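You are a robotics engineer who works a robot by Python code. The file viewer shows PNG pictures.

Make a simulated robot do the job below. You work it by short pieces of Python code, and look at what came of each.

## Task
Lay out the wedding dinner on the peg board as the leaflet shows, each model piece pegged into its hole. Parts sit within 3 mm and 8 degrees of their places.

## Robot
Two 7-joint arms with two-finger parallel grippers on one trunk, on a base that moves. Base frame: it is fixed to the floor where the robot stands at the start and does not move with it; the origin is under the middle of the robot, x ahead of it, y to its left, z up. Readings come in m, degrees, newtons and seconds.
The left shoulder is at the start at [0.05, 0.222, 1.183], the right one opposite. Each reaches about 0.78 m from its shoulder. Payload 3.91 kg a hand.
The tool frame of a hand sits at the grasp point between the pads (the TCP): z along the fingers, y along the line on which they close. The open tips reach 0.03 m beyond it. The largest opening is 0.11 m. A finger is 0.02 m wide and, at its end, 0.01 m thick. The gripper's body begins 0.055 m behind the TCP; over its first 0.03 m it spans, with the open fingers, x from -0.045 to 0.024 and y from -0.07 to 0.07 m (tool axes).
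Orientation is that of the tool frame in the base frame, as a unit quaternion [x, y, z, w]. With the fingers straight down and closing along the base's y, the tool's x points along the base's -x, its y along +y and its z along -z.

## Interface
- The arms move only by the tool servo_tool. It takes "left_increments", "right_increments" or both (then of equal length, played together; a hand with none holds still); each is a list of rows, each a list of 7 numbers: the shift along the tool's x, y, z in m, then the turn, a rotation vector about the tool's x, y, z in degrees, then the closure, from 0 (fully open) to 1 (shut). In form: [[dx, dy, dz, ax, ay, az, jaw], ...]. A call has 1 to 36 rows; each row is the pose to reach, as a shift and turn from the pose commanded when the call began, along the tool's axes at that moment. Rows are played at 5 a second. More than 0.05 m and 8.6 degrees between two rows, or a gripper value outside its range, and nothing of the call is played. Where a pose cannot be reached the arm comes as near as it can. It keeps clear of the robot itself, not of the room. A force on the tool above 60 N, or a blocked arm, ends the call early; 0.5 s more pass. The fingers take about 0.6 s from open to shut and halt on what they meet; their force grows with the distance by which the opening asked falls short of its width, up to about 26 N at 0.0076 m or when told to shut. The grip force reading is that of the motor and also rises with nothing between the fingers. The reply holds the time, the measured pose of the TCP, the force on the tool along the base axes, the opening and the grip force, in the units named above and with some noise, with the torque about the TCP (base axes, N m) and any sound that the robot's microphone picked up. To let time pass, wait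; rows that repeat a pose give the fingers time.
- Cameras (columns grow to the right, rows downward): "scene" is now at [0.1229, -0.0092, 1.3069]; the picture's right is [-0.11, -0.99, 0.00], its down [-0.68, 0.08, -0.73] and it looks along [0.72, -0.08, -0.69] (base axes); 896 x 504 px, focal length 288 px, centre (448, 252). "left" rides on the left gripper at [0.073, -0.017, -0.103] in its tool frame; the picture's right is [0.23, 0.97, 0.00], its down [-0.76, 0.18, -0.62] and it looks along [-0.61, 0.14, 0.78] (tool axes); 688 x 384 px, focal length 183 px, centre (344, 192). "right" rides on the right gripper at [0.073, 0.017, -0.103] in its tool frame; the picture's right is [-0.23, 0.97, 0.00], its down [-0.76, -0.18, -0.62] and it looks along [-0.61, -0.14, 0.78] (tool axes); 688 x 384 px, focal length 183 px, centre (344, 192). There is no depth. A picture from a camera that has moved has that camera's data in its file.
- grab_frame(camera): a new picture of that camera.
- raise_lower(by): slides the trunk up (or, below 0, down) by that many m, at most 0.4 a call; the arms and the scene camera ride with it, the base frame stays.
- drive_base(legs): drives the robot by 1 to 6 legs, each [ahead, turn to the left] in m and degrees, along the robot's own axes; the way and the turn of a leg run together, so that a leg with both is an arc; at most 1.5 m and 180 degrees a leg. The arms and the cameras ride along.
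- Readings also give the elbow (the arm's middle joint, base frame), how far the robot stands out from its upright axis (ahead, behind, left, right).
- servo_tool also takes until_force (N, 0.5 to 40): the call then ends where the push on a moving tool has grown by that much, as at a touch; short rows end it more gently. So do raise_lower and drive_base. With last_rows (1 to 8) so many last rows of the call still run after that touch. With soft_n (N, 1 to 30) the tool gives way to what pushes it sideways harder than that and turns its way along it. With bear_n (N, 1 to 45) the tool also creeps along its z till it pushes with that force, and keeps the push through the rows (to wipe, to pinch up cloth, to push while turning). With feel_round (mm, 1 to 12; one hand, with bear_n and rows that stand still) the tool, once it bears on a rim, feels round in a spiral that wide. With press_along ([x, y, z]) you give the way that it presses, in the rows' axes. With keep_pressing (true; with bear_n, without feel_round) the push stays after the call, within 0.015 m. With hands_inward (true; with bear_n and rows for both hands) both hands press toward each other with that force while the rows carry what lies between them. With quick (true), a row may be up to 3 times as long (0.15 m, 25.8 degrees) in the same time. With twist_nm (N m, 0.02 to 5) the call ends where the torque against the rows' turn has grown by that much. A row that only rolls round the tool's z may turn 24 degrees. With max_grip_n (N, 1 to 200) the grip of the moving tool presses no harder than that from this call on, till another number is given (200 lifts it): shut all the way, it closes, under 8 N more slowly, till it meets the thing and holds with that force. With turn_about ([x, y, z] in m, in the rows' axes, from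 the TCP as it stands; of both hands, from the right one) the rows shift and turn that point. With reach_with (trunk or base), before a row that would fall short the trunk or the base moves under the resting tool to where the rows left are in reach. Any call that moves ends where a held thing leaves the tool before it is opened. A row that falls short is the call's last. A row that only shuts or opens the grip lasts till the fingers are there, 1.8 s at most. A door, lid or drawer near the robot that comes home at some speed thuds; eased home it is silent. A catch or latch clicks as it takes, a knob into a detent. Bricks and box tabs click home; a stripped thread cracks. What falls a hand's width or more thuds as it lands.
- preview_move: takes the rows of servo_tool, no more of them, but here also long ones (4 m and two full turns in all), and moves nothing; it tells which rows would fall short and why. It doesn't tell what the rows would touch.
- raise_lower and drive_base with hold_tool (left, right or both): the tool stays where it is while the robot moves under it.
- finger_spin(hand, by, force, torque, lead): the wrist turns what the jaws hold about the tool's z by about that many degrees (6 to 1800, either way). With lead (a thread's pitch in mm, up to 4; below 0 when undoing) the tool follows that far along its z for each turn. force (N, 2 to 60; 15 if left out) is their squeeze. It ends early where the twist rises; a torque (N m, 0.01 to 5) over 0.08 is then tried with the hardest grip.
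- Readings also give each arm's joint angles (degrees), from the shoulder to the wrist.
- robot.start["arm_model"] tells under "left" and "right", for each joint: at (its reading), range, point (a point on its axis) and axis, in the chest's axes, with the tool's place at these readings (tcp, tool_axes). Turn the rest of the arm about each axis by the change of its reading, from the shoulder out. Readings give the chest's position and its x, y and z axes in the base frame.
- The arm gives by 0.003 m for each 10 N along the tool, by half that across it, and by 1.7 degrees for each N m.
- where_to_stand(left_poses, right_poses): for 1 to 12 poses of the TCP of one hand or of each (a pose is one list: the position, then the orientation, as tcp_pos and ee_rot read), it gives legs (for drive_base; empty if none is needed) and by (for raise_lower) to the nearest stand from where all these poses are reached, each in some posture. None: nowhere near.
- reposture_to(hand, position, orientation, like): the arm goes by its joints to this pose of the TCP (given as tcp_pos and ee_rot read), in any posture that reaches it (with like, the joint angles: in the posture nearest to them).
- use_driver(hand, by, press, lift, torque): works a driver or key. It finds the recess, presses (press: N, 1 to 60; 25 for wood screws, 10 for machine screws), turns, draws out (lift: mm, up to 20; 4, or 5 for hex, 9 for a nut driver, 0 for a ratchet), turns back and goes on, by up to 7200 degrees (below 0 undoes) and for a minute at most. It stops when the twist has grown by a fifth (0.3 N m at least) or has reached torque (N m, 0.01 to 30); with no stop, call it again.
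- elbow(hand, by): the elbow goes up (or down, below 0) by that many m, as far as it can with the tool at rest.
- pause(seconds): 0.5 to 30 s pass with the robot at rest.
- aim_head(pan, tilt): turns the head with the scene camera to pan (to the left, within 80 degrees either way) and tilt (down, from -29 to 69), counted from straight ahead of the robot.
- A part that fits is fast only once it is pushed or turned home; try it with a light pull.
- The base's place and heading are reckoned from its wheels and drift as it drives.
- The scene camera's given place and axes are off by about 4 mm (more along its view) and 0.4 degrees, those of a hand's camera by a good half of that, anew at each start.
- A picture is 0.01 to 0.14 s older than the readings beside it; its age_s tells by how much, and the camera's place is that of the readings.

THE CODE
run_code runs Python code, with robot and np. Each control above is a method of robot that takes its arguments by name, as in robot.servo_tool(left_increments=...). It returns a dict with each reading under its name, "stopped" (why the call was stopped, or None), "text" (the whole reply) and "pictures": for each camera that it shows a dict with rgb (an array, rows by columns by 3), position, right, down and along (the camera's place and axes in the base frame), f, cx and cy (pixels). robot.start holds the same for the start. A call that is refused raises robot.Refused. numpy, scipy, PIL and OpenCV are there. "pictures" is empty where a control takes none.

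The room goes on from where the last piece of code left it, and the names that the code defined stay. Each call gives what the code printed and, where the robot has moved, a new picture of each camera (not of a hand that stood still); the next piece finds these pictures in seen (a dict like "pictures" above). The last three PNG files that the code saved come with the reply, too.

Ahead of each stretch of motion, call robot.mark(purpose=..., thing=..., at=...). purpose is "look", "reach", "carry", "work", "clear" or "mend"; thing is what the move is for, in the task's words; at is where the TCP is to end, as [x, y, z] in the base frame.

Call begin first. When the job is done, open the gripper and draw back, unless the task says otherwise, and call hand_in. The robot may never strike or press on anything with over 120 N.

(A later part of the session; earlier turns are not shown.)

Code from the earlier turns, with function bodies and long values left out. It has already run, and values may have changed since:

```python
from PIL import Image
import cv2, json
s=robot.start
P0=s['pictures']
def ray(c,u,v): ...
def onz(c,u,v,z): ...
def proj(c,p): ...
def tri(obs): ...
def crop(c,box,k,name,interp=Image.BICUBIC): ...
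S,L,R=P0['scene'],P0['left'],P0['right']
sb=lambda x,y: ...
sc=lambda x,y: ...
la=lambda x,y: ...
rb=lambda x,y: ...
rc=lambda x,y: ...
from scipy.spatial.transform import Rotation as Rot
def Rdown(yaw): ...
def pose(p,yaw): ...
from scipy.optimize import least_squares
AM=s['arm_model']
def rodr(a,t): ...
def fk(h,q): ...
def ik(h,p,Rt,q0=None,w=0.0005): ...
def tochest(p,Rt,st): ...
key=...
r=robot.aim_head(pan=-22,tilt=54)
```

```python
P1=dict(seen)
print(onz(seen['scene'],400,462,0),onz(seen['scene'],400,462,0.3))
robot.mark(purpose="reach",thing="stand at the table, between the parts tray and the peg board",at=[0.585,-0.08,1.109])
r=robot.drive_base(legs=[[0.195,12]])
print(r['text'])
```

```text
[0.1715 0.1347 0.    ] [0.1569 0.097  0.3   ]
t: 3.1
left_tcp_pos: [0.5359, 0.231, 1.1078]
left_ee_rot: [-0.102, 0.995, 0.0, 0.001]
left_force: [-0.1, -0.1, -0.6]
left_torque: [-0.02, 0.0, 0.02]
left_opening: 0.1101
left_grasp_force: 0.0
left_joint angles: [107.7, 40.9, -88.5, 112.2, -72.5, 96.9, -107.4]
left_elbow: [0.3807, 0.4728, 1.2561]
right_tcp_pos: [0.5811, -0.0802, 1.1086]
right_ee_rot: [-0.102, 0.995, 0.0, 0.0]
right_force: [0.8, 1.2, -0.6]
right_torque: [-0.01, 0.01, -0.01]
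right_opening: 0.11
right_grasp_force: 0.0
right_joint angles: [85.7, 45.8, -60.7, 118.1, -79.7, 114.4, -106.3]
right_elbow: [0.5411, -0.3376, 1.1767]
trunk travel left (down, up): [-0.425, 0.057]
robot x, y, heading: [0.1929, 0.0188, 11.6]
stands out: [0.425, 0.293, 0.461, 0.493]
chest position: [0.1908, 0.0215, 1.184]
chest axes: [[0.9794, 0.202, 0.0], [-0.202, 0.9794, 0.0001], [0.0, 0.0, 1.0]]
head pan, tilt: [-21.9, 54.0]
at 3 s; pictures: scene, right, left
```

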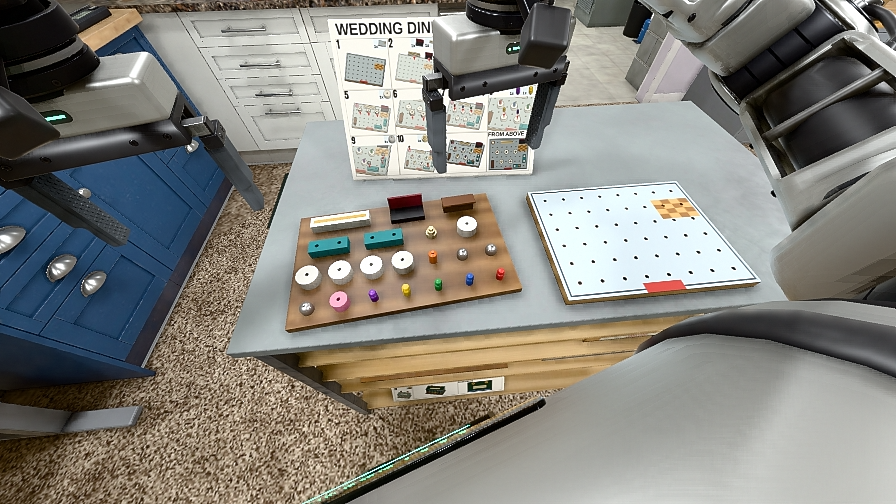

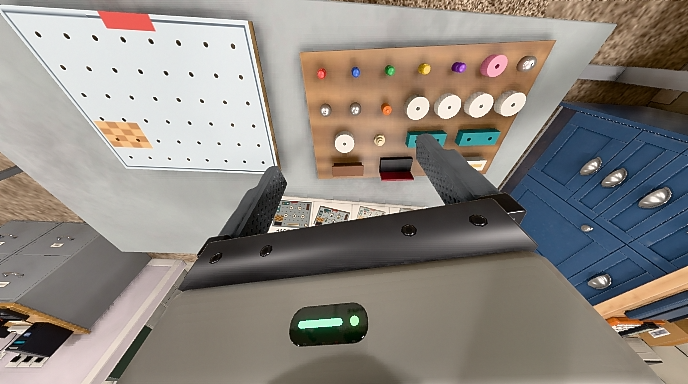

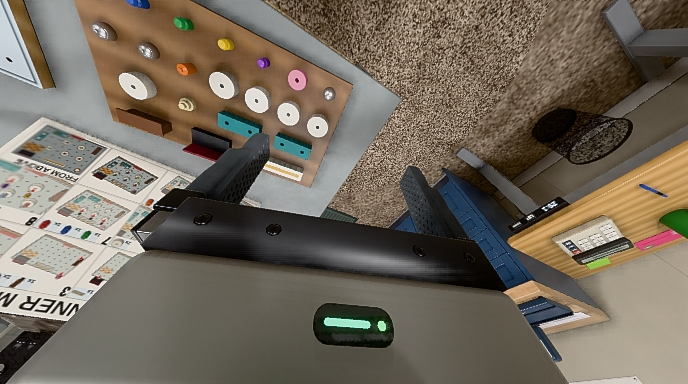

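```python
def grab(cam,n=4):
    fr=[robot.grab_frame(camera=cam) for i in range(n)]
    cs=[f['pictures'][cam] for f in fr]
    c=dict(cs[-1]); c['rgb']=np.clip(np.mean([x['rgb'].astype(float) for x in cs],0)+0.5,0,255).astype(np.uint8)
    for k in ('position','right','down','along'): c[k]=np.mean([x[k] for x in cs],0)
    return c
P2={k:grab(k) for k in ('scene','left','right')}
for k,v in P2.items(): print(k,{a:b for a,b in v.items() if a!='rgb'})
crop(P2['scene'],(435,120,545,180),12,'a.png')
crop(P2['scene'],(335,30,455,180),8,'b.png')
im=Image.fromarray(P2['left']['rgb']).crop((0,110,200,330)).rotate(180).resize((1200,1320),Image.BICUBIC); im.save('c.png')
```

```text
scene {'position': array([0.303 , 0.016 , 1.2924]), 'right': array([-0.1786, -0.9839,  0.    ]), 'down': array([-0.7961,  0.1445, -0.5876]), 'along': array([ 0.5782, -0.1049, -0.8091]), 'f': 288.0, 'cx': 448.0, 'cy': 252.0, 'age_s': 0.042}
left {'position': array([0.4701, 0.2004, 1.2108]), 'right': array([-0.4218,  0.9067,  0.0007]), 'down': array([0.7089, 0.3293, 0.6237]), 'along': array([ 0.5654,  0.2636, -0.7816]), 'f': 183.4, 'cx': 344.0, 'cy': 192.0, 'age_s': 0.046}
right {'position': array([ 0.5063, -0.0786,  1.2112]), 'right': array([0.0256, 0.9997, 0.0004]), 'down': array([ 0.7821, -0.0202,  0.6228]), 'along': array([ 0.6226, -0.0156, -0.7824]), 'f': 183.4, 'cx': 344.0, 'cy': 192.0, 'age_s': 0.019}
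at 3 s; pictures: a.png, b.png, c.png
```

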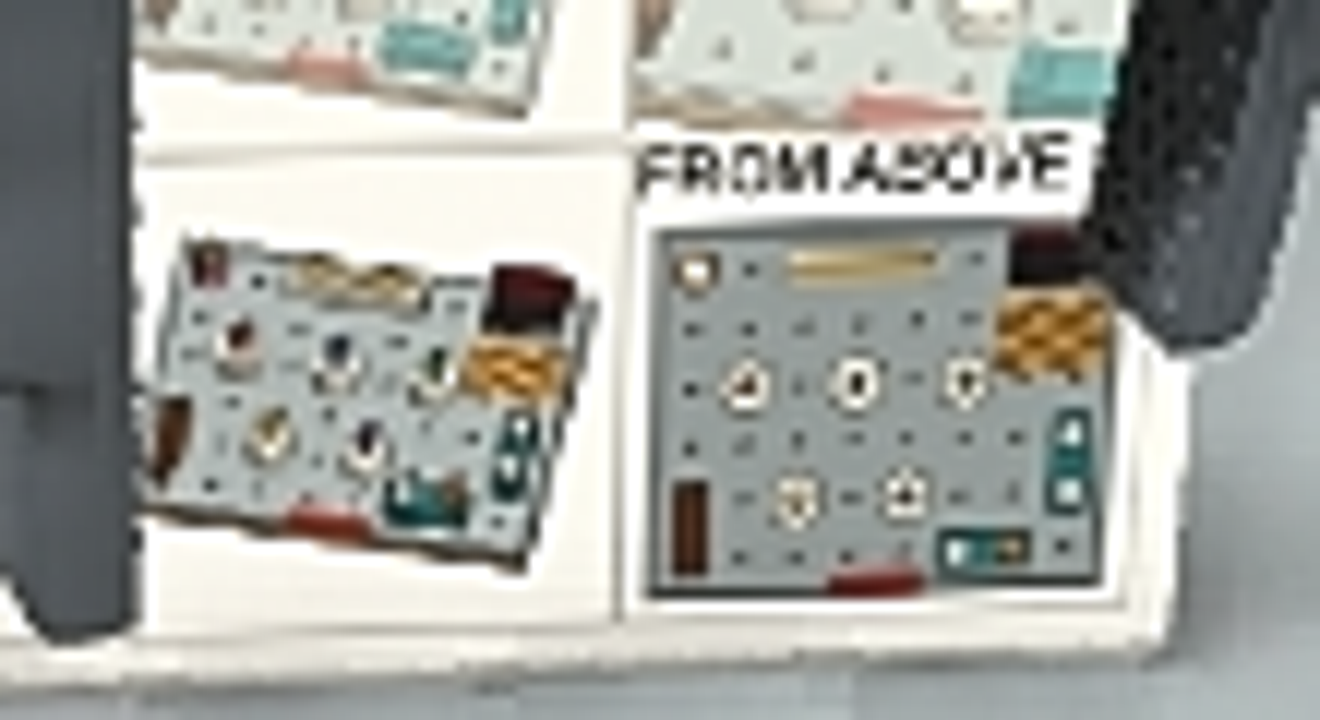

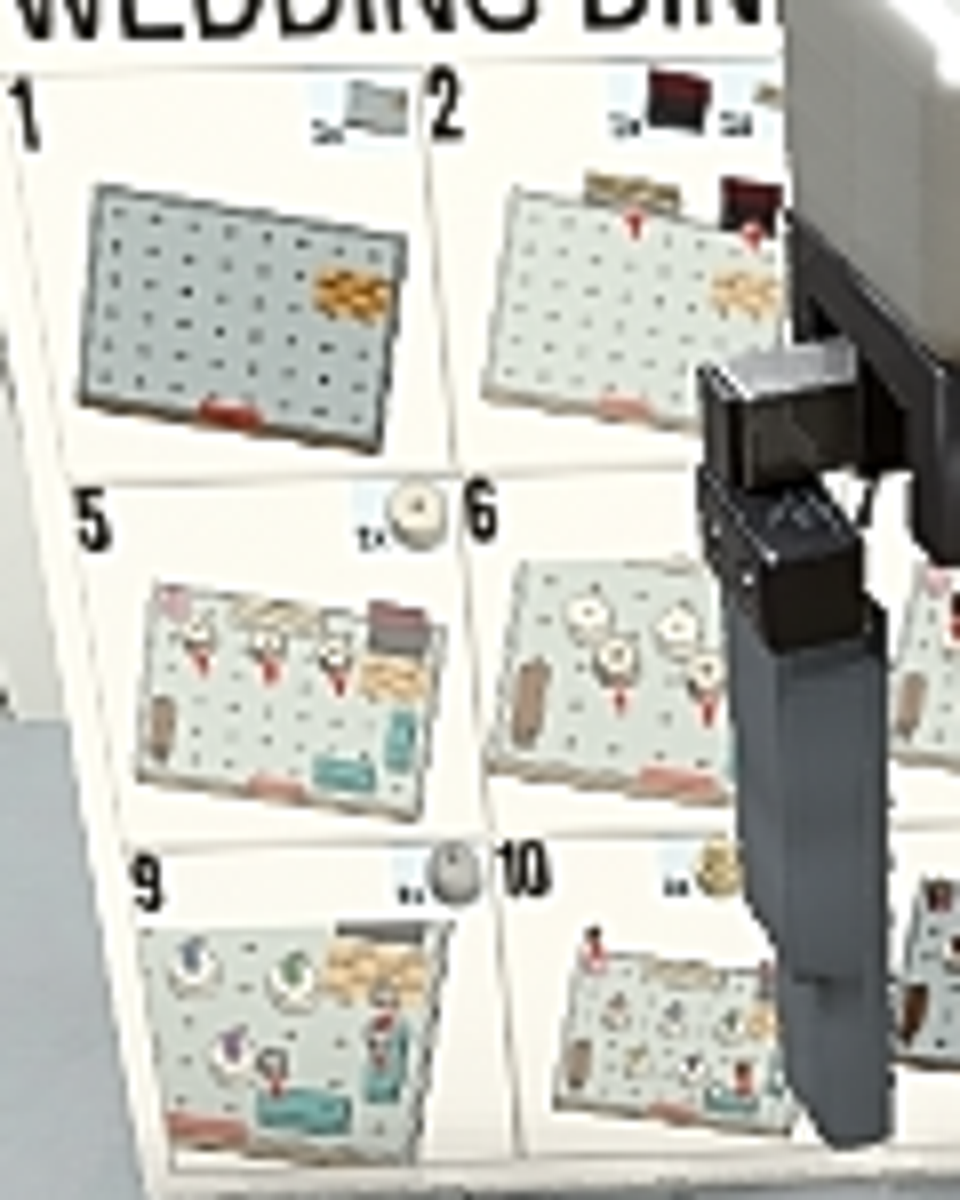

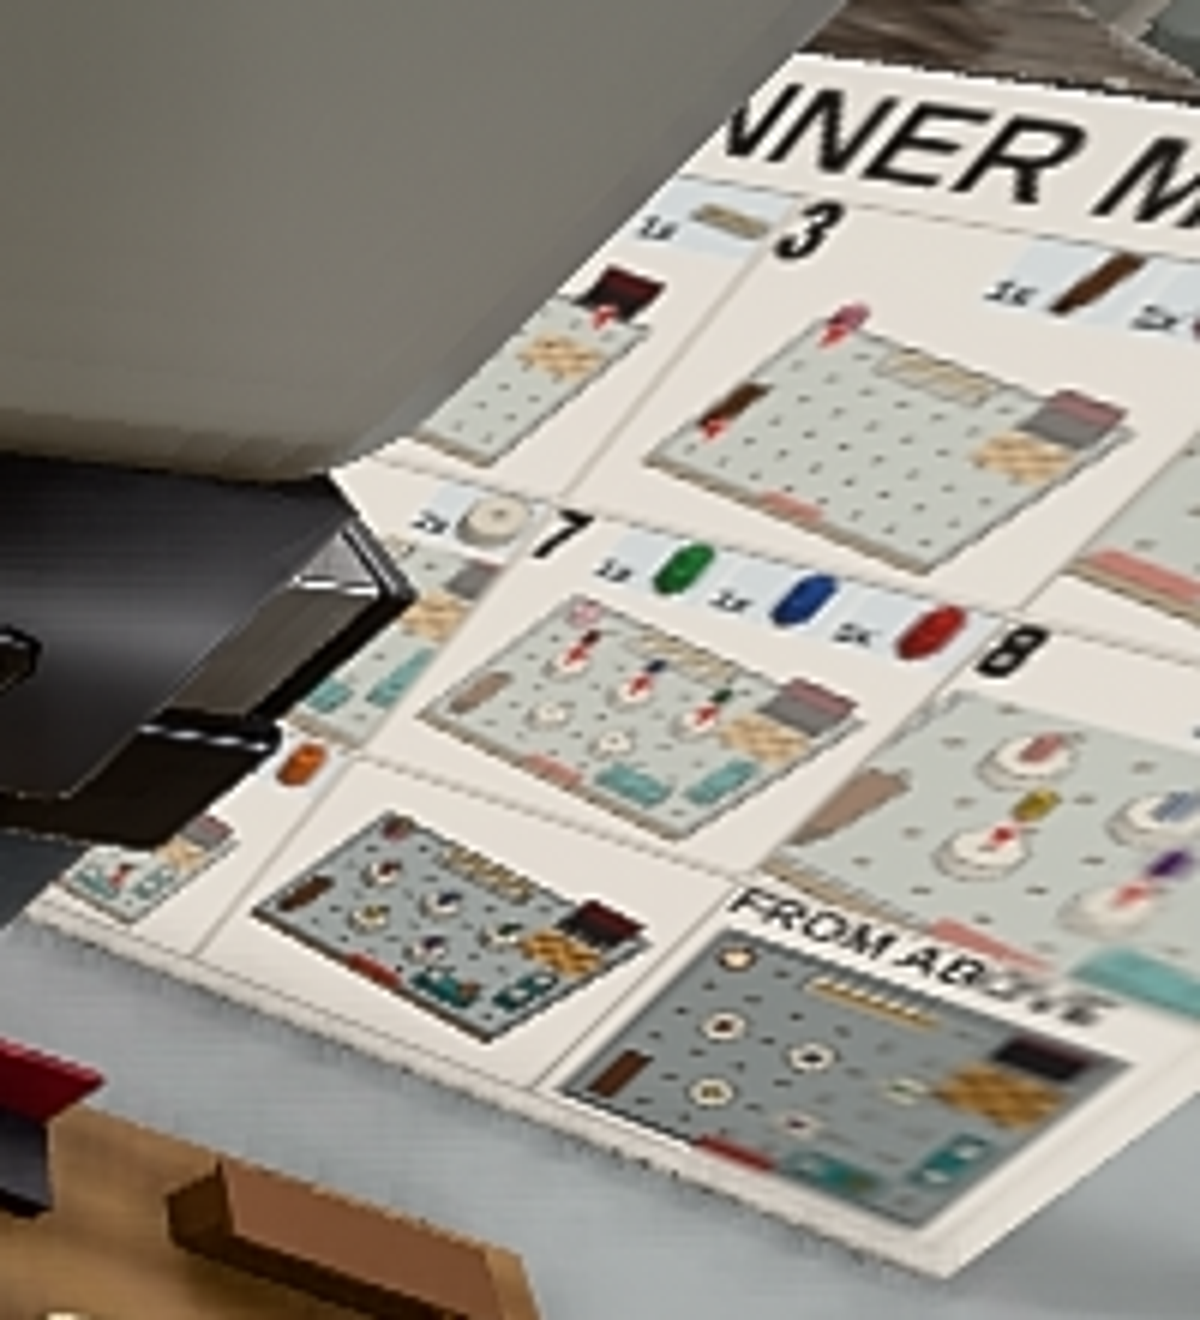

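```python
from scipy import ndimage as ndi
def darkspot(c,u,v,rad=4,it=3):
    g=c['rgb'].astype(float)@np.array([0.3,0.59,0.11]); H,W=g.shape
    for _ in range(it):
        i0,j0=int(v),int(u); r=int(np.ceil(rad))+1
        if i0-r<0 or j0-r<0 or i0+r+1>H or j0+r+1>W: return None
        p=g[i0-r:i0+r+1,j0-r:j0+r+1]; yy,xx=np.mgrid[i0-r:i0+r+1,j0-r:j0+r+1]+0.5
        d=np.hypot(xx-u,yy-v); m=d<=rad
        bg=np.median(p[(d>rad*0.75)&(d<=rad+1)])
        w=np.clip(bg*0.92-p,0,None)*m
        if w.sum()<15: return None
        u,v=(w*xx).sum()/w.sum(),(w*yy).sum()/w.sum()
    return np.array([u,v]),w.sum()/bg
def gridfit(c,corners):
    src=np.float32([[0,0],[7,0],[7,5],[0,5]]);Hm=cv2.getPerspectiveTransform(src,np.float32(corners))
    for _ in range(2):
        out={}
        for i in range(8):
            for j in range(6):
                if i>=6 and j in(3,4): continue
                p=Hm@[i,j,1];p=p[:2]/p[2]; q=darkspot(c,*p,rad=3.5)
                if q is not None: out[(i,j)]=q[0]
        Hm,_=cv2.findHomography(np.float32(list(out)),np.float32(list(out.values())))
    res=[ (lambda p:p[:2]/p[2])(Hm@[*k,1])-v for k,v in out.items()]
    print(len(out),np.std(res,0)); return out
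crop(P2['scene'],(520,170,770,310),6,'a.png')
crop(P2['right'],(0,0,290,180),5,'b.png')
crop(P2['right'],(290,30,560,190),6,'c.png')
```

```text
at 3 s; pictures: a.png, b.png, c.png
```

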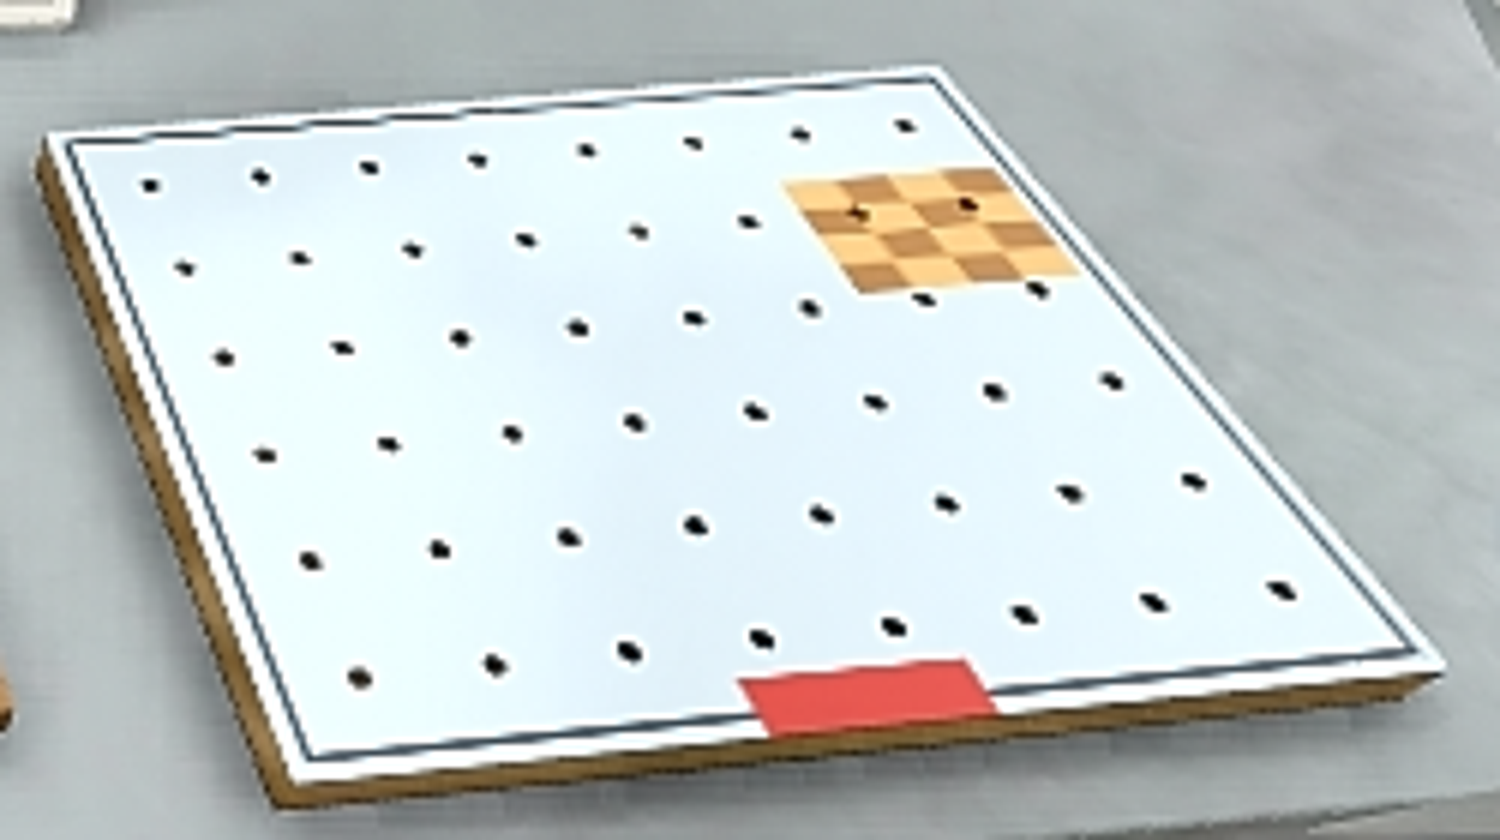

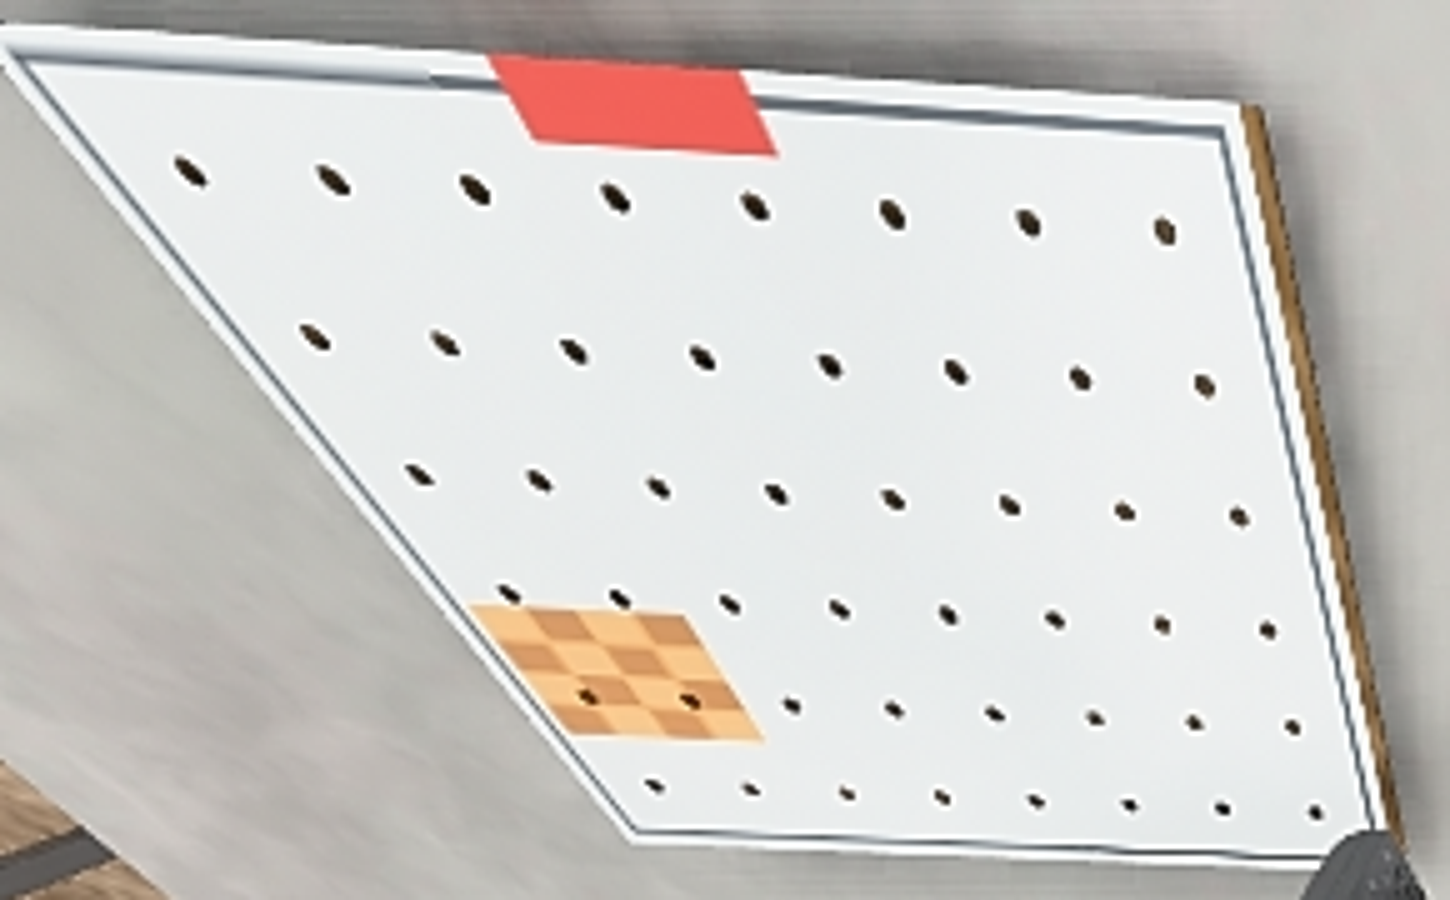

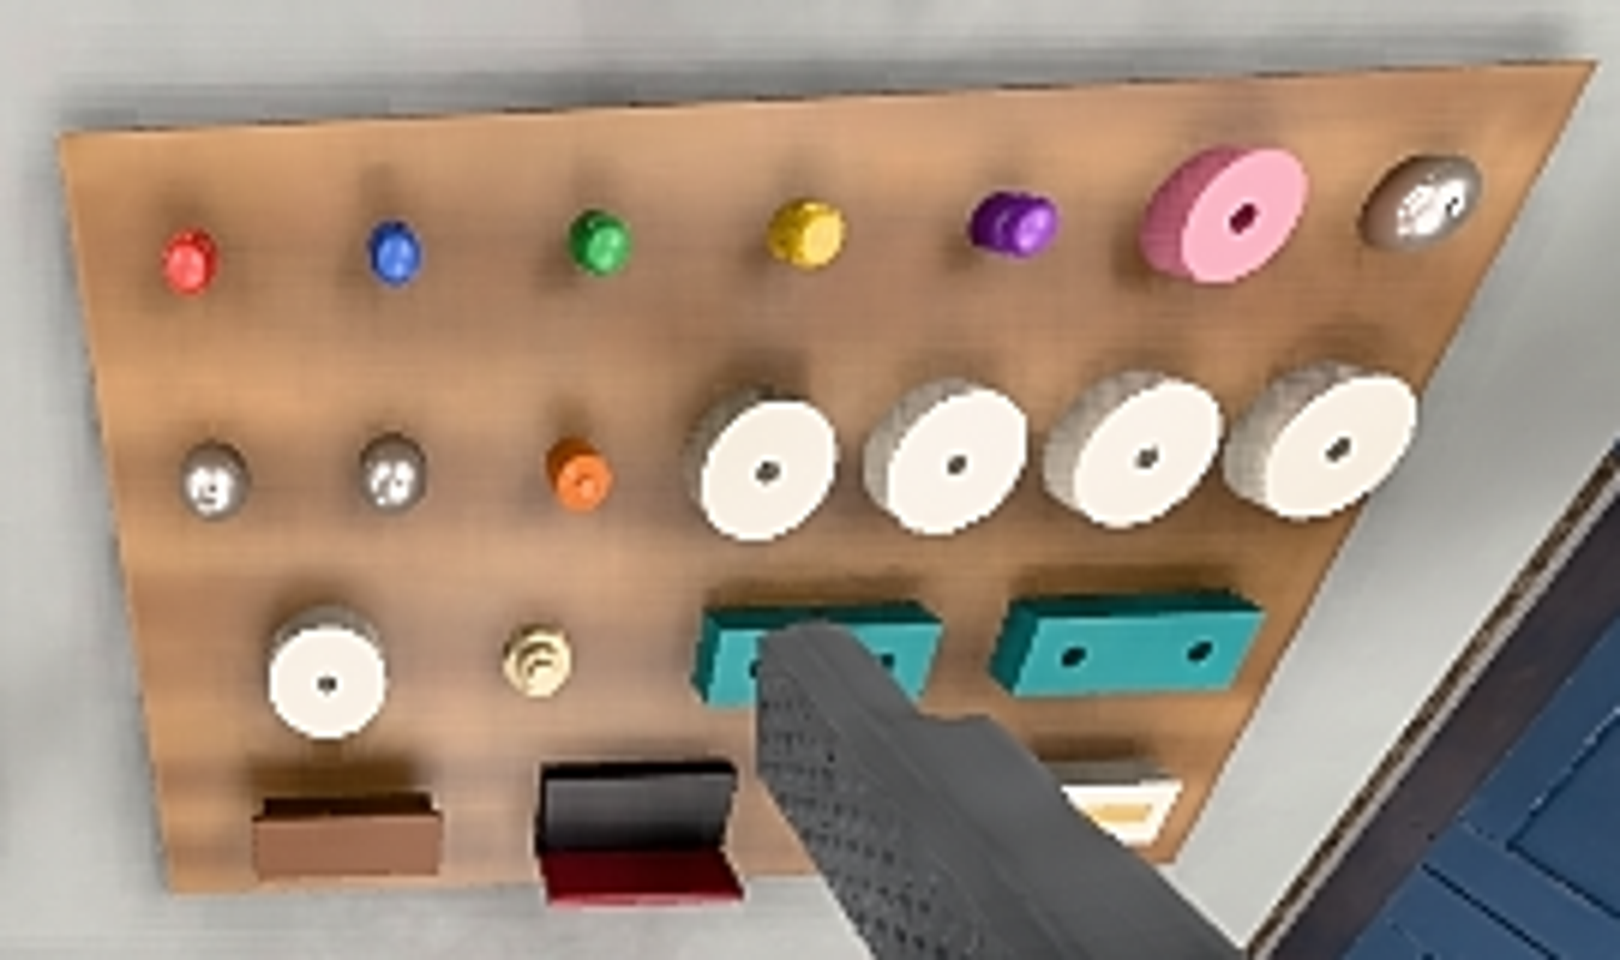

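```python
gS=gridfit(P2['scene'],[(520+x/6,170+y/6) for x,y in [(359,678),(1282,590),(904,125),(150,185)]])
gR=gridfit(P2['right'],[(x/5,y/5) for x,y in [(1165,231),(190,171),(654,786),(1316,812)]])
crop(P2['scene'],(280,185,530,335),6,'a.png')
crop(P2['left'],(70,0,360,195),5,'b.png')
crop(P2['scene'],(380,185,490,235),14,'c.png')
```

```text
44 [0.0628 0.0629]
44 [0.0754 0.0671]
at 3 s; pictures: a.png, b.png, c.png
```

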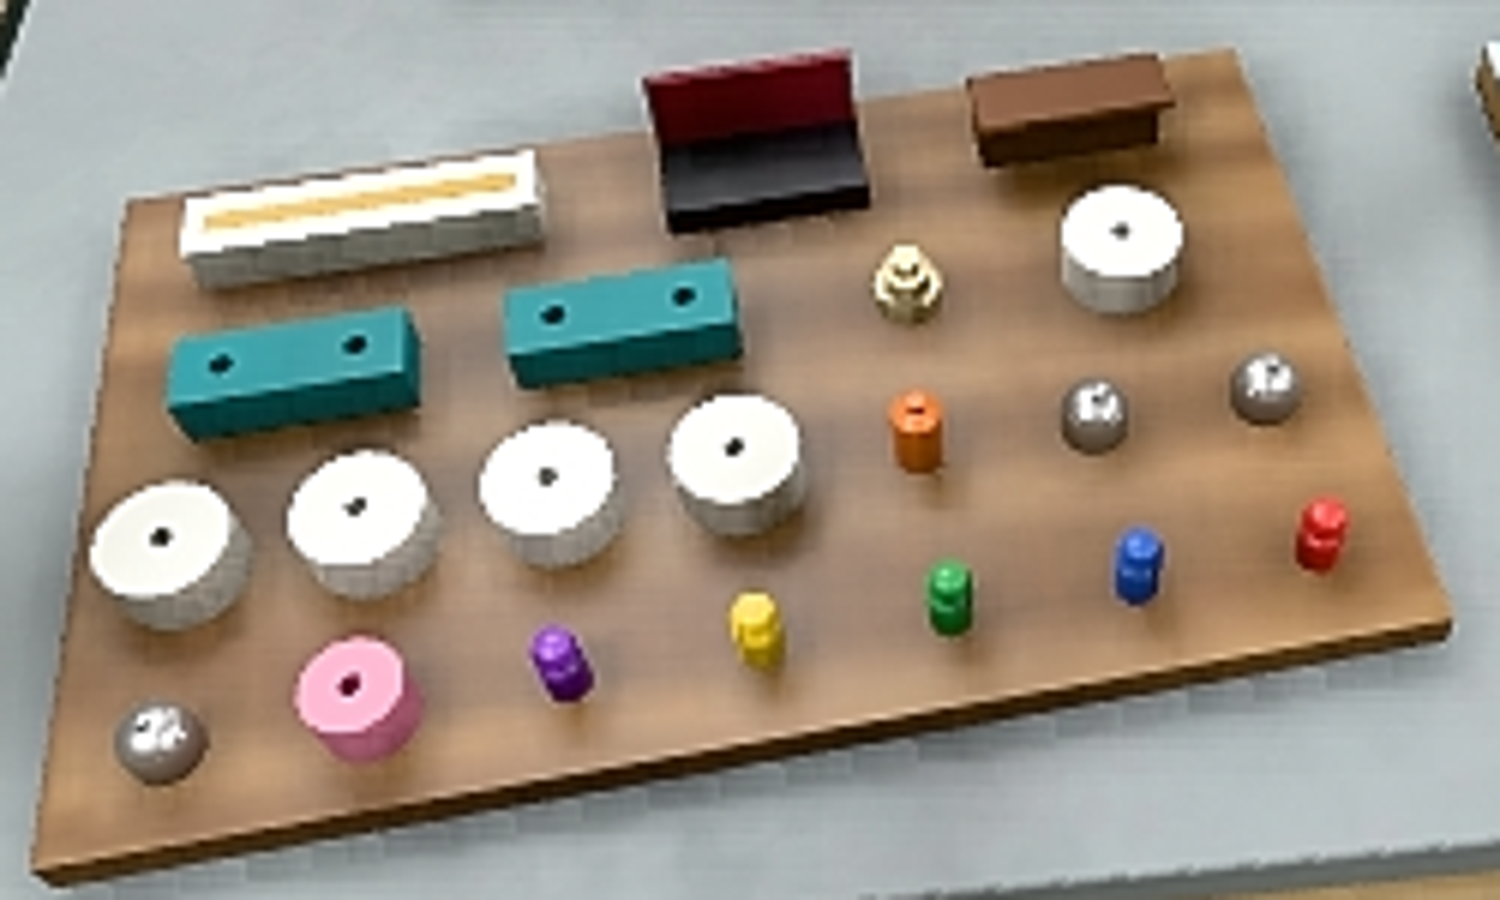

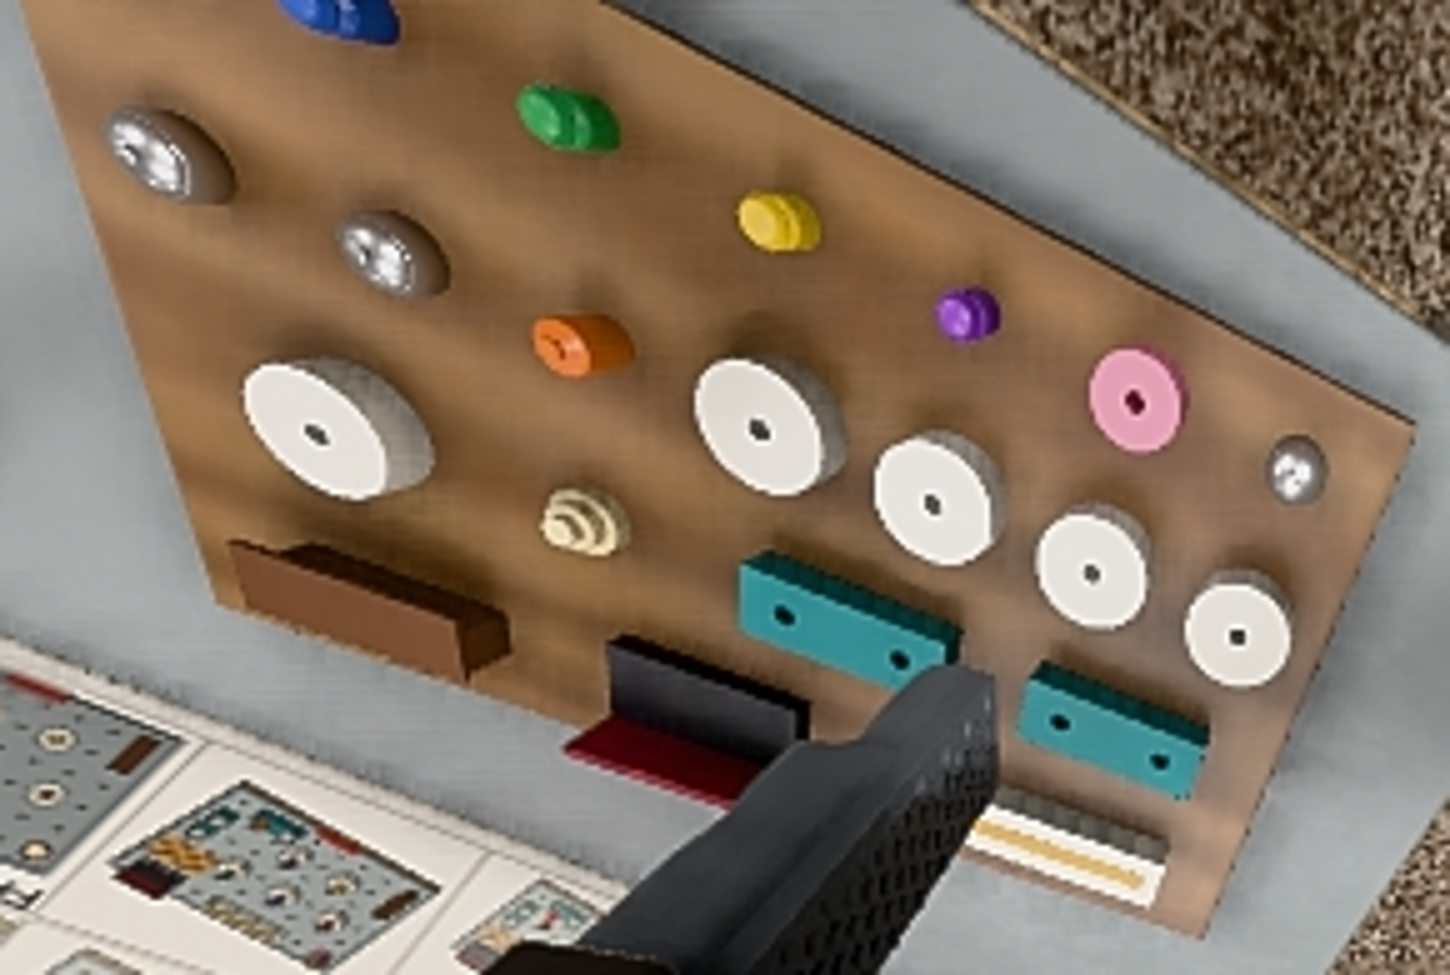

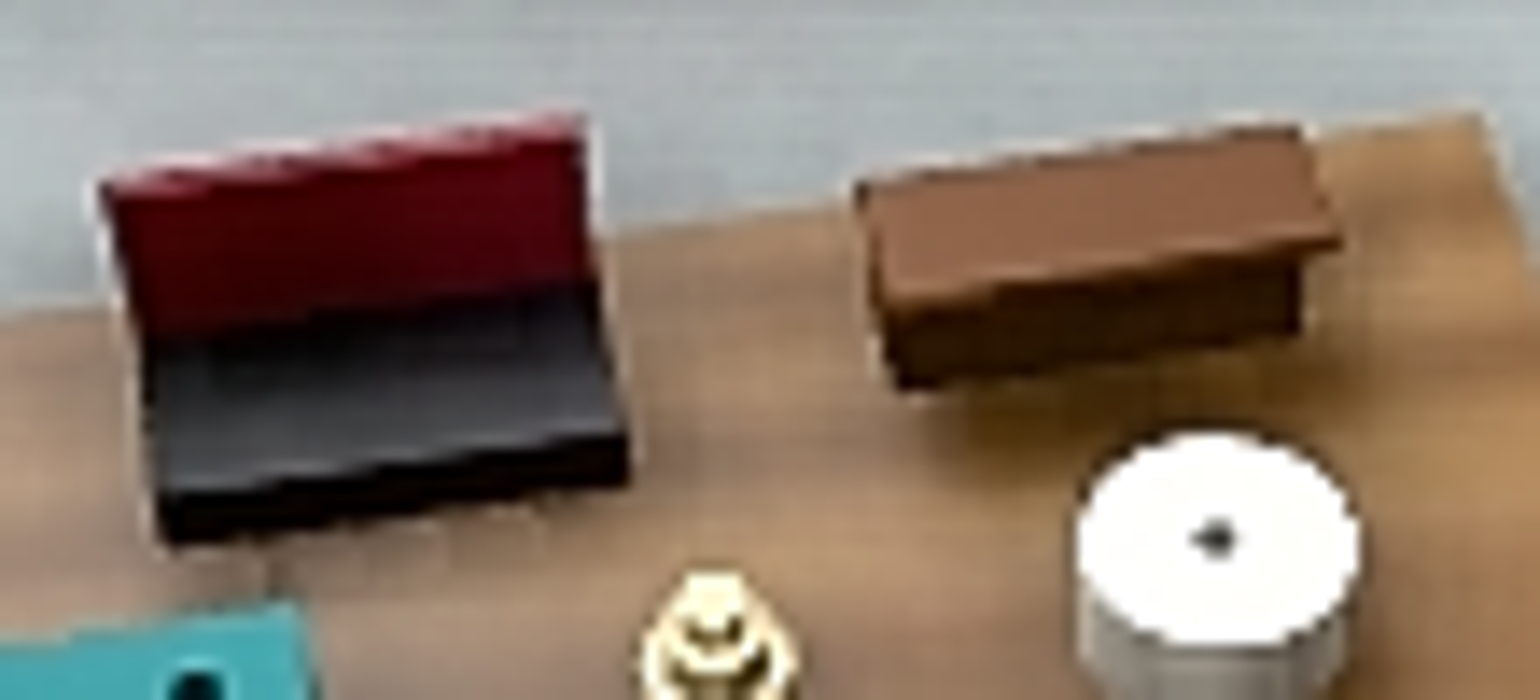

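```python
VIEWS=[]  # dict(cam,c,grid,pts{name:(u,v,sig)})
def addview(cam,c,grid=None,pts=None):
    VIEWS.append(dict(cam=cam,c=c,grid=grid or {},pts=pts or {})); return VIEWS[-1]
def ds(c,u,v,rad=3.5,sig=0.15):
    q=darkspot(c,u,v,rad); return (q[0][0],q[0][1],sig)
S,L,R=P2['scene'],P2['left'],P2['right']
fs=lambda x,y:(280+x/6,185+y/6); fl=lambda x,y:(70+x/5,y/5); fr_=lambda x,y:(290+x/6,30+y/6); fs2=lambda x,y:(380+x/14,185+y/14)
ptsS={n:ds(S,*fs(*p)) for n,p in dict(w1=(161,537),w2=(356,506),w3=(547,476),w4=(734,447),w5=(1120,230),pink=(349,684),tA1=(220,363),tA2=(355,344),tB1=(553,314),tB2=(683,296)).items()}
ptsL={n:ds(L,*fl(*p)) for n,p in dict(w1=(1238,636),w2=(1092,573),w3=(932,504),w4=(759,429),w5=(316,434),pink=(1135,402),tA1=(1160,761),tA2=(1059,722),tB1=(899,659),tB2=(785,615)).items()}
ptsR={n:ds(R,*fr_(*p),rad=4) for n,p in dict(w1=(1337,449),w2=(1147,457),w3=(957,464),w4=(767,470),w5=(327,683),pink=(1243,217),tA1=(1199,651),tA2=(1073,656)).items()}
m=0.5
for n,p in dict(trNL=(32,868),trNR=(1452,618),trFR=(1237,47),trFL=(127,201),hNL=(181,254),hNR=(538,201),hFR=(535,152),hFL=(186,202),hbNL=(200,292)).items(): ptsS[n]=(*fs(*p),m)
for n,p in dict(barNL=(885,305),barNR=(1345,240),barFR=(1300,125),barFL=(855,185),stTL=(100,185),stTR=(585,125),stNL=(155,497),stNR=(628,432),stbNL=(165,548),stJL=(145,345),stJR=(598,283),barbNL=(897,392),barbNR=(1300,333)).items(): ptsS[n]=(*fs2(*p),m)
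for n,p in dict(trNL=(1417,425),trFR=(215,602),trFL=(1203,938),hNL=(1165,870),hFL=(1150,908),barNR=(228,542),barNL=(456,622),barFL=(470,680),barbNL=(505,610),barbNR=(305,545),stNR=(608,645),stNL=(797,712),stJR=(610,712),stTR=(566,745),stbNL=(810,703)).items(): ptsL[n]=(*fl(*p),m)
for n,p in dict(trNL=(1598,60),trNR=(58,133),trFR=(170,893),trFL=(1175,862),hNL=(1182,781),hFL=(1152,845),barNR=(253,817),barNL=(441,811),barFL=(440,872),barFR=(256,878),barbNL=(430,794),barbNR=(264,799),stNR=(540,780),stNL=(738,772),stJR=(539,854),stJL=(720,847),stTR=(547,900),stTL=(744,893),stbNL=(735,762)).items(): ptsR[n]=(*fr_(*p),m)
VIEWS.clear(); addview('scene',S,gS,ptsS); addview('left',L,None,ptsL); addview('right',R,gR,ptsR)
CAL={k:np.zeros(6) for k in('scene','left','right')}
def corr(c,cam,e=None,e2=None):
    e=CAL[cam] if e is None else e
    B=np.array([c['right'],c['down'],c['along']]).T
    U,_,Vt=np.linalg.svd(B);B=U@Vt
    if e2 is not None: e=e+e2
    B2=B@rodr(e[3:]/(np.linalg.norm(e[3:])+1e-12),np.linalg.norm(e[3:]))
    d=dict(c);d['position']=np.array(c['position'])+B@e[:3];d['right'],d['down'],d['along']=B2.T; return d
BOARD=np.array([0.505,-0.247,0.866,np.radians(-4),0.04])
def hole(i,j,b=None):
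    b=BOARD if b is None else b; cs,sn=np.cos(b[3]),np.sin(b[3])
    return np.array([b[0]+b[4]*(j*cs+i*sn),b[1]+b[4]*(j*sn-i*cs),b[2]+0*np.asarray(i)]).T
PTS={}
EXTRA=[]
def bundle(pitch=None,verbose=True):
    global BOARD
    names=sorted({n for v in VIEWS for n in v['pts']})
    names=[n for n in names if sum(n in v['pts'] for v in VIEWS)>=2]
    for n in names:
        if n not in PTS: PTS[n]=tri([(v['c'],*v['pts'][n][:2]) for v in VIEWS if n in v['pts']])[0]
    cams=['scene','left','right'];nv=len(VIEWS)
    x0=np.r_[np.concatenate([CAL[k] for k in cams]),BOARD,np.zeros(6*nv),np.concatenate([PTS[n] for n in names])]
    pri={'scene':np.r_[.004,.004,.007,[np.radians(.4)]*3],'left':np.r_[.0024,.0024,.004,[np.radians(.24)]*3]};pri['right']=pri['left']
    ix={n:i for i,n in enumerate(names)}
    def f(x):
        out=[];b=x[18:23];P=x[23+6*nv:].reshape(-1,3)
        for k,cam in enumerate(cams): out.append(x[6*k:6*k+6]/pri[cam])
        for vi,v in enumerate(VIEWS):
            k=cams.index(v['cam']);e2=x[23+6*vi:29+6*vi];c=corr(v['c'],v['cam'],x[6*k:6*k+6],e2)
            out.append(e2/np.r_[[0.0003]*3,[np.radians(0.06)]*3])
            if v['grid']:
                ij=np.array(list(v['grid']));out.append(((proj(c,hole(ij[:,0],ij[:,1],b))-np.array(list(v['grid'].values())))/0.2).ravel())
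            nn=[n for n in v['pts'] if n in ix]
            if nn:
                o=np.array([v['pts'][n] for n in nn]);out.append(((proj(c,P[[ix[n] for n in nn]])-o[:,:2])/o[:,2:]).ravel())
        if pitch: out.append([(b[4]-pitch)/1e-5])
        for g in EXTRA: out.append(np.atleast_1d(g(b,{n:P[ix[n]] for n in names})))
        return np.concatenate(out)
    r=least_squares(f,x0,x_scale=1e-3,loss='soft_l1',f_scale=2.0)
    x=r.x;sd=np.sqrt(np.diag(np.linalg.inv(r.jac.T@r.jac)))
    for k,cam in enumerate(cams): CAL[cam]=x[6*k:6*k+6]
    BOARD=x[18:23]
    for n in names: PTS[n]=x[23+6*nv:].reshape(-1,3)[ix[n]]
    for vi,v in enumerate(VIEWS): v['e2']=x[23+6*vi:29+6*vi]
    if verbose:
        print('rms',np.sqrt(np.mean(r.fun**2)))
        for k,cam in enumerate(cams): print(cam,np.round(CAL[cam][:3]*1e3,2),np.round(np.degrees(CAL[cam][3:]),2),'sd',np.round(sd[6*k:6*k+3]*1e3,2),np.round(np.degrees(sd[6*k+3:6*k+6]),2))
        print('board',BOARD[:3],np.degrees(BOARD[3]),BOARD[4],'sd',sd[18:23]*1e3)
    return names
names=bundle()
names=bundle(pitch=0.04)
for n in names: print(n,PTS[n])
```

```text
rms 0.36581199810114023
scene [-0.13 -0.22  4.04] [-0.15 -0.34  0.05] sd [1.89 2.01 2.95] [0.08 0.12 0.14]
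left [ 0.63 -1.19 -0.06] [-0.03 -0.14  0.  ] sd [2.23 1.89 2.79] [0.19 0.18 0.15]
right [-0.15  1.28 -0.92] [-0.28  0.04  0.05] sd [2.15 1.8  2.75] [0.08 0.12 0.14]
board [ 0.5047 -0.2433  0.8643] -4.236204388685457 0.03934656575785107 sd [2.3792 3.8182 5.2129 2.8728 0.4866]
rms 0.3719993026629535
scene [0.47 1.02 2.13] [-0.16 -0.32  0.06] sd [1.96 1.85 2.63] [0.08 0.12 0.14]
left [ 2.54 -0.51  1.06] [-0.06 -0.1   0.01] sd [1.97 1.81 2.66] [0.19 0.18 0.15]
right [-1.93  1.78  0.04] [-0.29  0.03  0.05] sd [1.84 1.79 2.65] [0.08 0.12 0.14]
board [ 0.5056 -0.2479  0.8581] -4.24748890940566 0.03999974315082018 sd [2.2968 1.8351 2.3901 2.8642 0.01  ]
barFL [ 0.7287 -0.0441  0.8809]
barFR [ 0.7302 -0.1105  0.8805]
barNL [ 0.704  -0.0446  0.8817]
barNR [ 0.7051 -0.1104  0.8815]
barbNL [ 0.7104 -0.0466  0.8566]
barbNR [ 0.7111 -0.1075  0.8582]
hFL [0.7287 0.2141 0.8727]
hNL [0.7044 0.2134 0.8733]
pink [0.5399 0.1537 0.8733]
stJL [0.7303 0.0604 0.8667]
stJR [ 0.7311 -0.0061  0.8667]
stNL [0.6996 0.0607 0.8669]
stNR [ 0.7031 -0.0073  0.8635]
stTL [0.731  0.061  0.8969]
stTR [ 0.7344 -0.0067  0.8923]
stbNL [0.6994 0.0615 0.8578]
tA1 [0.6562 0.1968 0.8738]
tA2 [0.6566 0.1568 0.8737]
tB1 [0.6574 0.097  0.8737]
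tB2 [0.6581 0.0569 0.8733]
trFL [0.7495 0.2425 0.8549]
trFR [ 0.7543 -0.1474  0.8545]
trNL [0.5107 0.2389 0.855 ]
trNR [ 0.5153 -0.1486  0.8556]
w1 [0.5962 0.2081 0.8737]
w2 [0.5969 0.1542 0.8736]
w3 [0.5974 0.1001 0.8737]
w4 [0.5982 0.0462 0.8733]
w5 [ 0.6595 -0.0829  0.8738]
at 3 s; pictures: none, as the robot has not moved
```

```python
Sc,Lc,Rc=corr(S,'scene'),corr(L,'left'),corr(R,'right')
print('leaflet BR',tri([(Sc,532.5,174.6),(Lc,42.5,117)]))
print('leaflet panel3 TL',tri([(corr(P0['scene'],'scene'),350+727/8,70+190/8),(Lc,200-795/6,330-195/6)]))
ST=dict(r)
def upd(r):
    ST.update({k:v for k,v in r.items() if k!='pictures'}); return r
def cur(h='right'): return np.array(ST[h+'_tcp_pos'],float),Rot.from_quat(ST[h+'_ee_rot'])
def prof(t,T,ra=None):
    ra=min(T/2,0.6) if ra is None else ra
    t=np.clip(t,0,T);v=1/(T-ra)
    f=lambda x:v*(x/2-ra/(2*np.pi)*np.sin(np.pi*x/ra))
    return f(t) if t<ra else (1-f(T-t) if t>T-ra else v*(t-ra/2))
def jw(o): return float(np.clip(1-o/0.11,0,1))
JAW={'left':0.0,'right':0.0}
def rows_from(h,poses,jaws):
    p0,R0=cur(h)
    return [[*map(float,R0.inv().apply(p-p0)),*map(float,(R0.inv()*Rr).as_rotvec(degrees=True)),float(j)] for (p,Rr),j in zip(poses,jaws)]
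def blend(h,segs,Rt,rot,jaw=None,jt=None,n=None):
    """segs: list of (delta xyz,t0,T); rot=(t0,T); returns rows"""
    p0,R0=cur(h);Tend=max([t0+T for _,t0,T in segs]+[rot[0]+rot[1]])
    n=n or int(np.ceil(Tend/0.2-1e-6));rv=(Rt*R0.inv()).as_rotvec();poses=[];jaws=[]
    for k in range(1,n+1):
        t=0.2*k;poses.append((p0+sum(np.array(d)*prof(t-t0,T) for d,t0,T in segs),Rot.from_rotvec(rv*prof(t-rot[0],rot[1]))*R0))
        jaws.append(JAW[h] if jaw is None else JAW[h]+(jaw-JAW[h])*np.clip((t-jt[0])/jt[1],0,1))
    return rows_from(h,poses,jaws)
def show(r,h='right'):
    p,Rr=cur(h);e=(Rr*Rot.from_quat([0,1,0,0]).inv()).as_euler('ZYX',degrees=True)
    print('t %.1f'%ST['t'],'p',p,'ypr',np.round(e,2),'F',ST[h+'_force'],'T',ST[h+'_torque'],'open',ST[h+'_opening'],'grip',ST[h+'_grasp_force'],'stop',r['stopped'])
    extra=[l for l in r['text'].split('\n') if not any(l.startswith(k) for k in('t:','left_','right_','trunk','robot x','stands','chest','head'))]
    if extra: print('   ',extra)
pR,RR=cur('right');pL,RL=cur('left')
tgt=np.array([0.717,0.027,0.958])
rr=blend('right',[([*(tgt-pR)[:2],0],0.4,2.6),([0,0,tgt[2]-pR[2]],1.2,2.2)],Rdown(-89.3),(0,3.2),jw(0.05),(1.0,1.6))
ll=blend('left',[(np.array([0.41,0.49,1.11])-pL,0,2.2)],Rdown(40),(0,2.2),n=len(rr))
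print(len(rr));print(robot.preview_move(left_increments=ll,right_increments=rr)['text'])
st=(0.1908,0.0215,11.65,1.184)
q=ST['right_joint angles']
for n,p,yaw in [('stage',(0.717,0.027,0.888),-89),('stageP',hole(6.5,5),-94),('head',(0.717,0.16,0.888),-89),('headP',hole(3,5),-94),('barP',hole(0,.5),-4),('barP',hole(0,.5),-184),('teal2P',hole(7,1.5),-4),('teal2P',hole(7,1.5),-184),('red',(0.543,-0.116,0.888),-89),('dome',(0.54,0.208,0.888),-89)]:
    q0=np.array(q,float);q0[6]=-106-yaw+10
    qq,e,a,pts=ik('right',*tochest([p[0],p[1],0.89],Rdown(yaw).as_matrix(),st),q0)
    print(n,yaw,np.round(qq),round(e,4),round(a,1))
```

```text
leaflet BR (array([ 0.8087, -0.276 ,  0.8446]), [array([ 0.1, -0.7]), array([ 0.7, -0.6])])
leaflet panel3 TL (array([ 0.9676, -0.0809,  1.0801]), [array([0. , 0.4]), array([-0.5,  0.6])])
17
every row is in reach
stage -89 [  72.   21.  -81.   74. -107.   87.  -28.] 0.0 0.0
stageP -94 [ 60.  78. -74.  57. -88.  76. -96.] 0.0 0.0
head -89 [  76.   -7.  -84.   40. -105.   84.  -32.] 0.0 0.0
headP -94 [ 62.  76. -75.  82. -95.  77. -68.] 0.0 0.0
barP -4 [  60.   89.  -85.  133. -108.   72. -117.] 0.0 0.0
barP -184 [  60.   89.  -85.  133. -108.   72.   63.] 0.0 0.0
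teal2P -4 [  59.  106.  -89.   96.  -90.   61. -169.] 0.0113 6.7
teal2P -184 [ 72. 106. -98.  89. -85.  65.  -2.] 0.0 0.0
red -89 [  59.   59.  -79.  129. -112.   87.  -10.] 0.0 0.0
dome -89 [  70.   -6.  -87.   78. -110.   90.    4.] 0.0 0.0
at 3 s; pictures: scene
```

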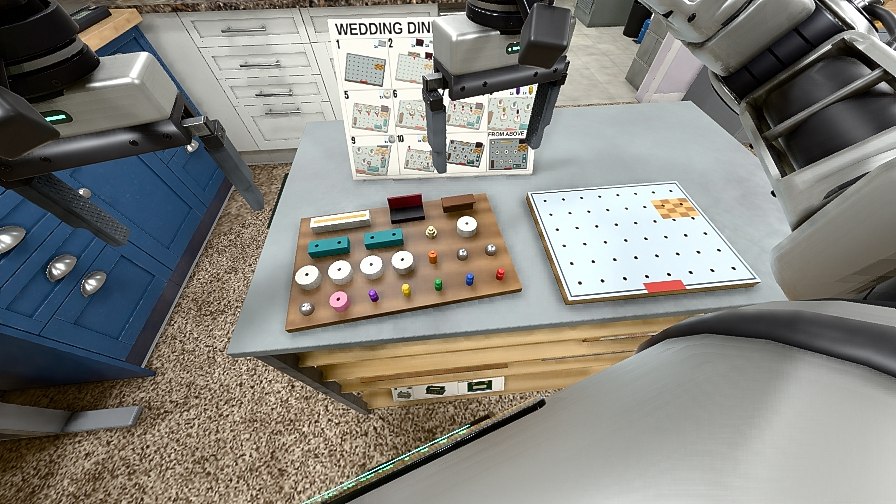

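```python
robot.mark(purpose="reach",thing="stage",at=[0.717,0.027,0.887])
r=upd(robot.servo_tool(left_increments=ll,right_increments=rr));JAW['right']=rr[-1][6]
show(r);print(r['text'])
C=grab('right');Cs=grab('scene',2);C_st=C;Cs_st=Cs
crop(C,(0,0,688,270),2,'a.png')
```

```text
t 6.8 p [0.7181 0.0268 0.9581] ypr [-89.35   0.16   0.16] F [0.0, 0.7, 0.3] T [0.0, 0.0, -0.01] open 0.0506 grip 0.1 stop None
    ["left joints allow a turn about the tool's z of: [40.0, -290.0]", "right joints allow a turn about the tool's z of: [200.0, -140.0]"]
t: 6.8
left_tcp_pos: [0.409, 0.4898, 1.1101]
left_ee_rot: [-0.344, 0.939, -0.002, 0.0]
left_force: [-0.6, -0.1, 0.1]
left_torque: [-0.02, -0.04, -0.02]
left_opening: 0.1101
left_grasp_force: 0.1
left_joint angles: [108.8, 90.8, -84.2, 116.0, -78.7, 112.0, -124.2]
left_elbow: [0.1496, 0.5453, 1.1892]
right_tcp_pos: [0.7181, 0.0268, 0.9581]
right_ee_rot: [0.703, 0.711, 0.002, 0.0]
right_force: [0.0, 0.7, 0.3]
right_torque: [0.0, 0.0, -0.01]
right_opening: 0.0506
right_grasp_force: 0.1
right_joint angles: [87.2, 23.4, -91.9, 77.3, -92.0, 86.4, -25.0]
right_elbow: [0.5814, -0.2273, 1.1636]
left joints allow a turn about the tool's z of: [40.0, -290.0]
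right joints allow a turn about the tool's z of: [200.0, -140.0]
trunk travel left (down, up): [-0.425, 0.057]
robot x, y, heading: [0.1934, 0.0189, 11.6]
stands out: [0.576, 0.293, 0.579, 0.385]
chest position: [0.1915, 0.0209, 1.1799]
chest axes: [[0.9793, 0.2022, 0.0], [-0.2022, 0.9793, 0.0], [0.0, 0.0, 1.0]]
head pan, tilt: [-21.9, 54.0]
at 7 s; pictures: scene, right, left, a.png
```

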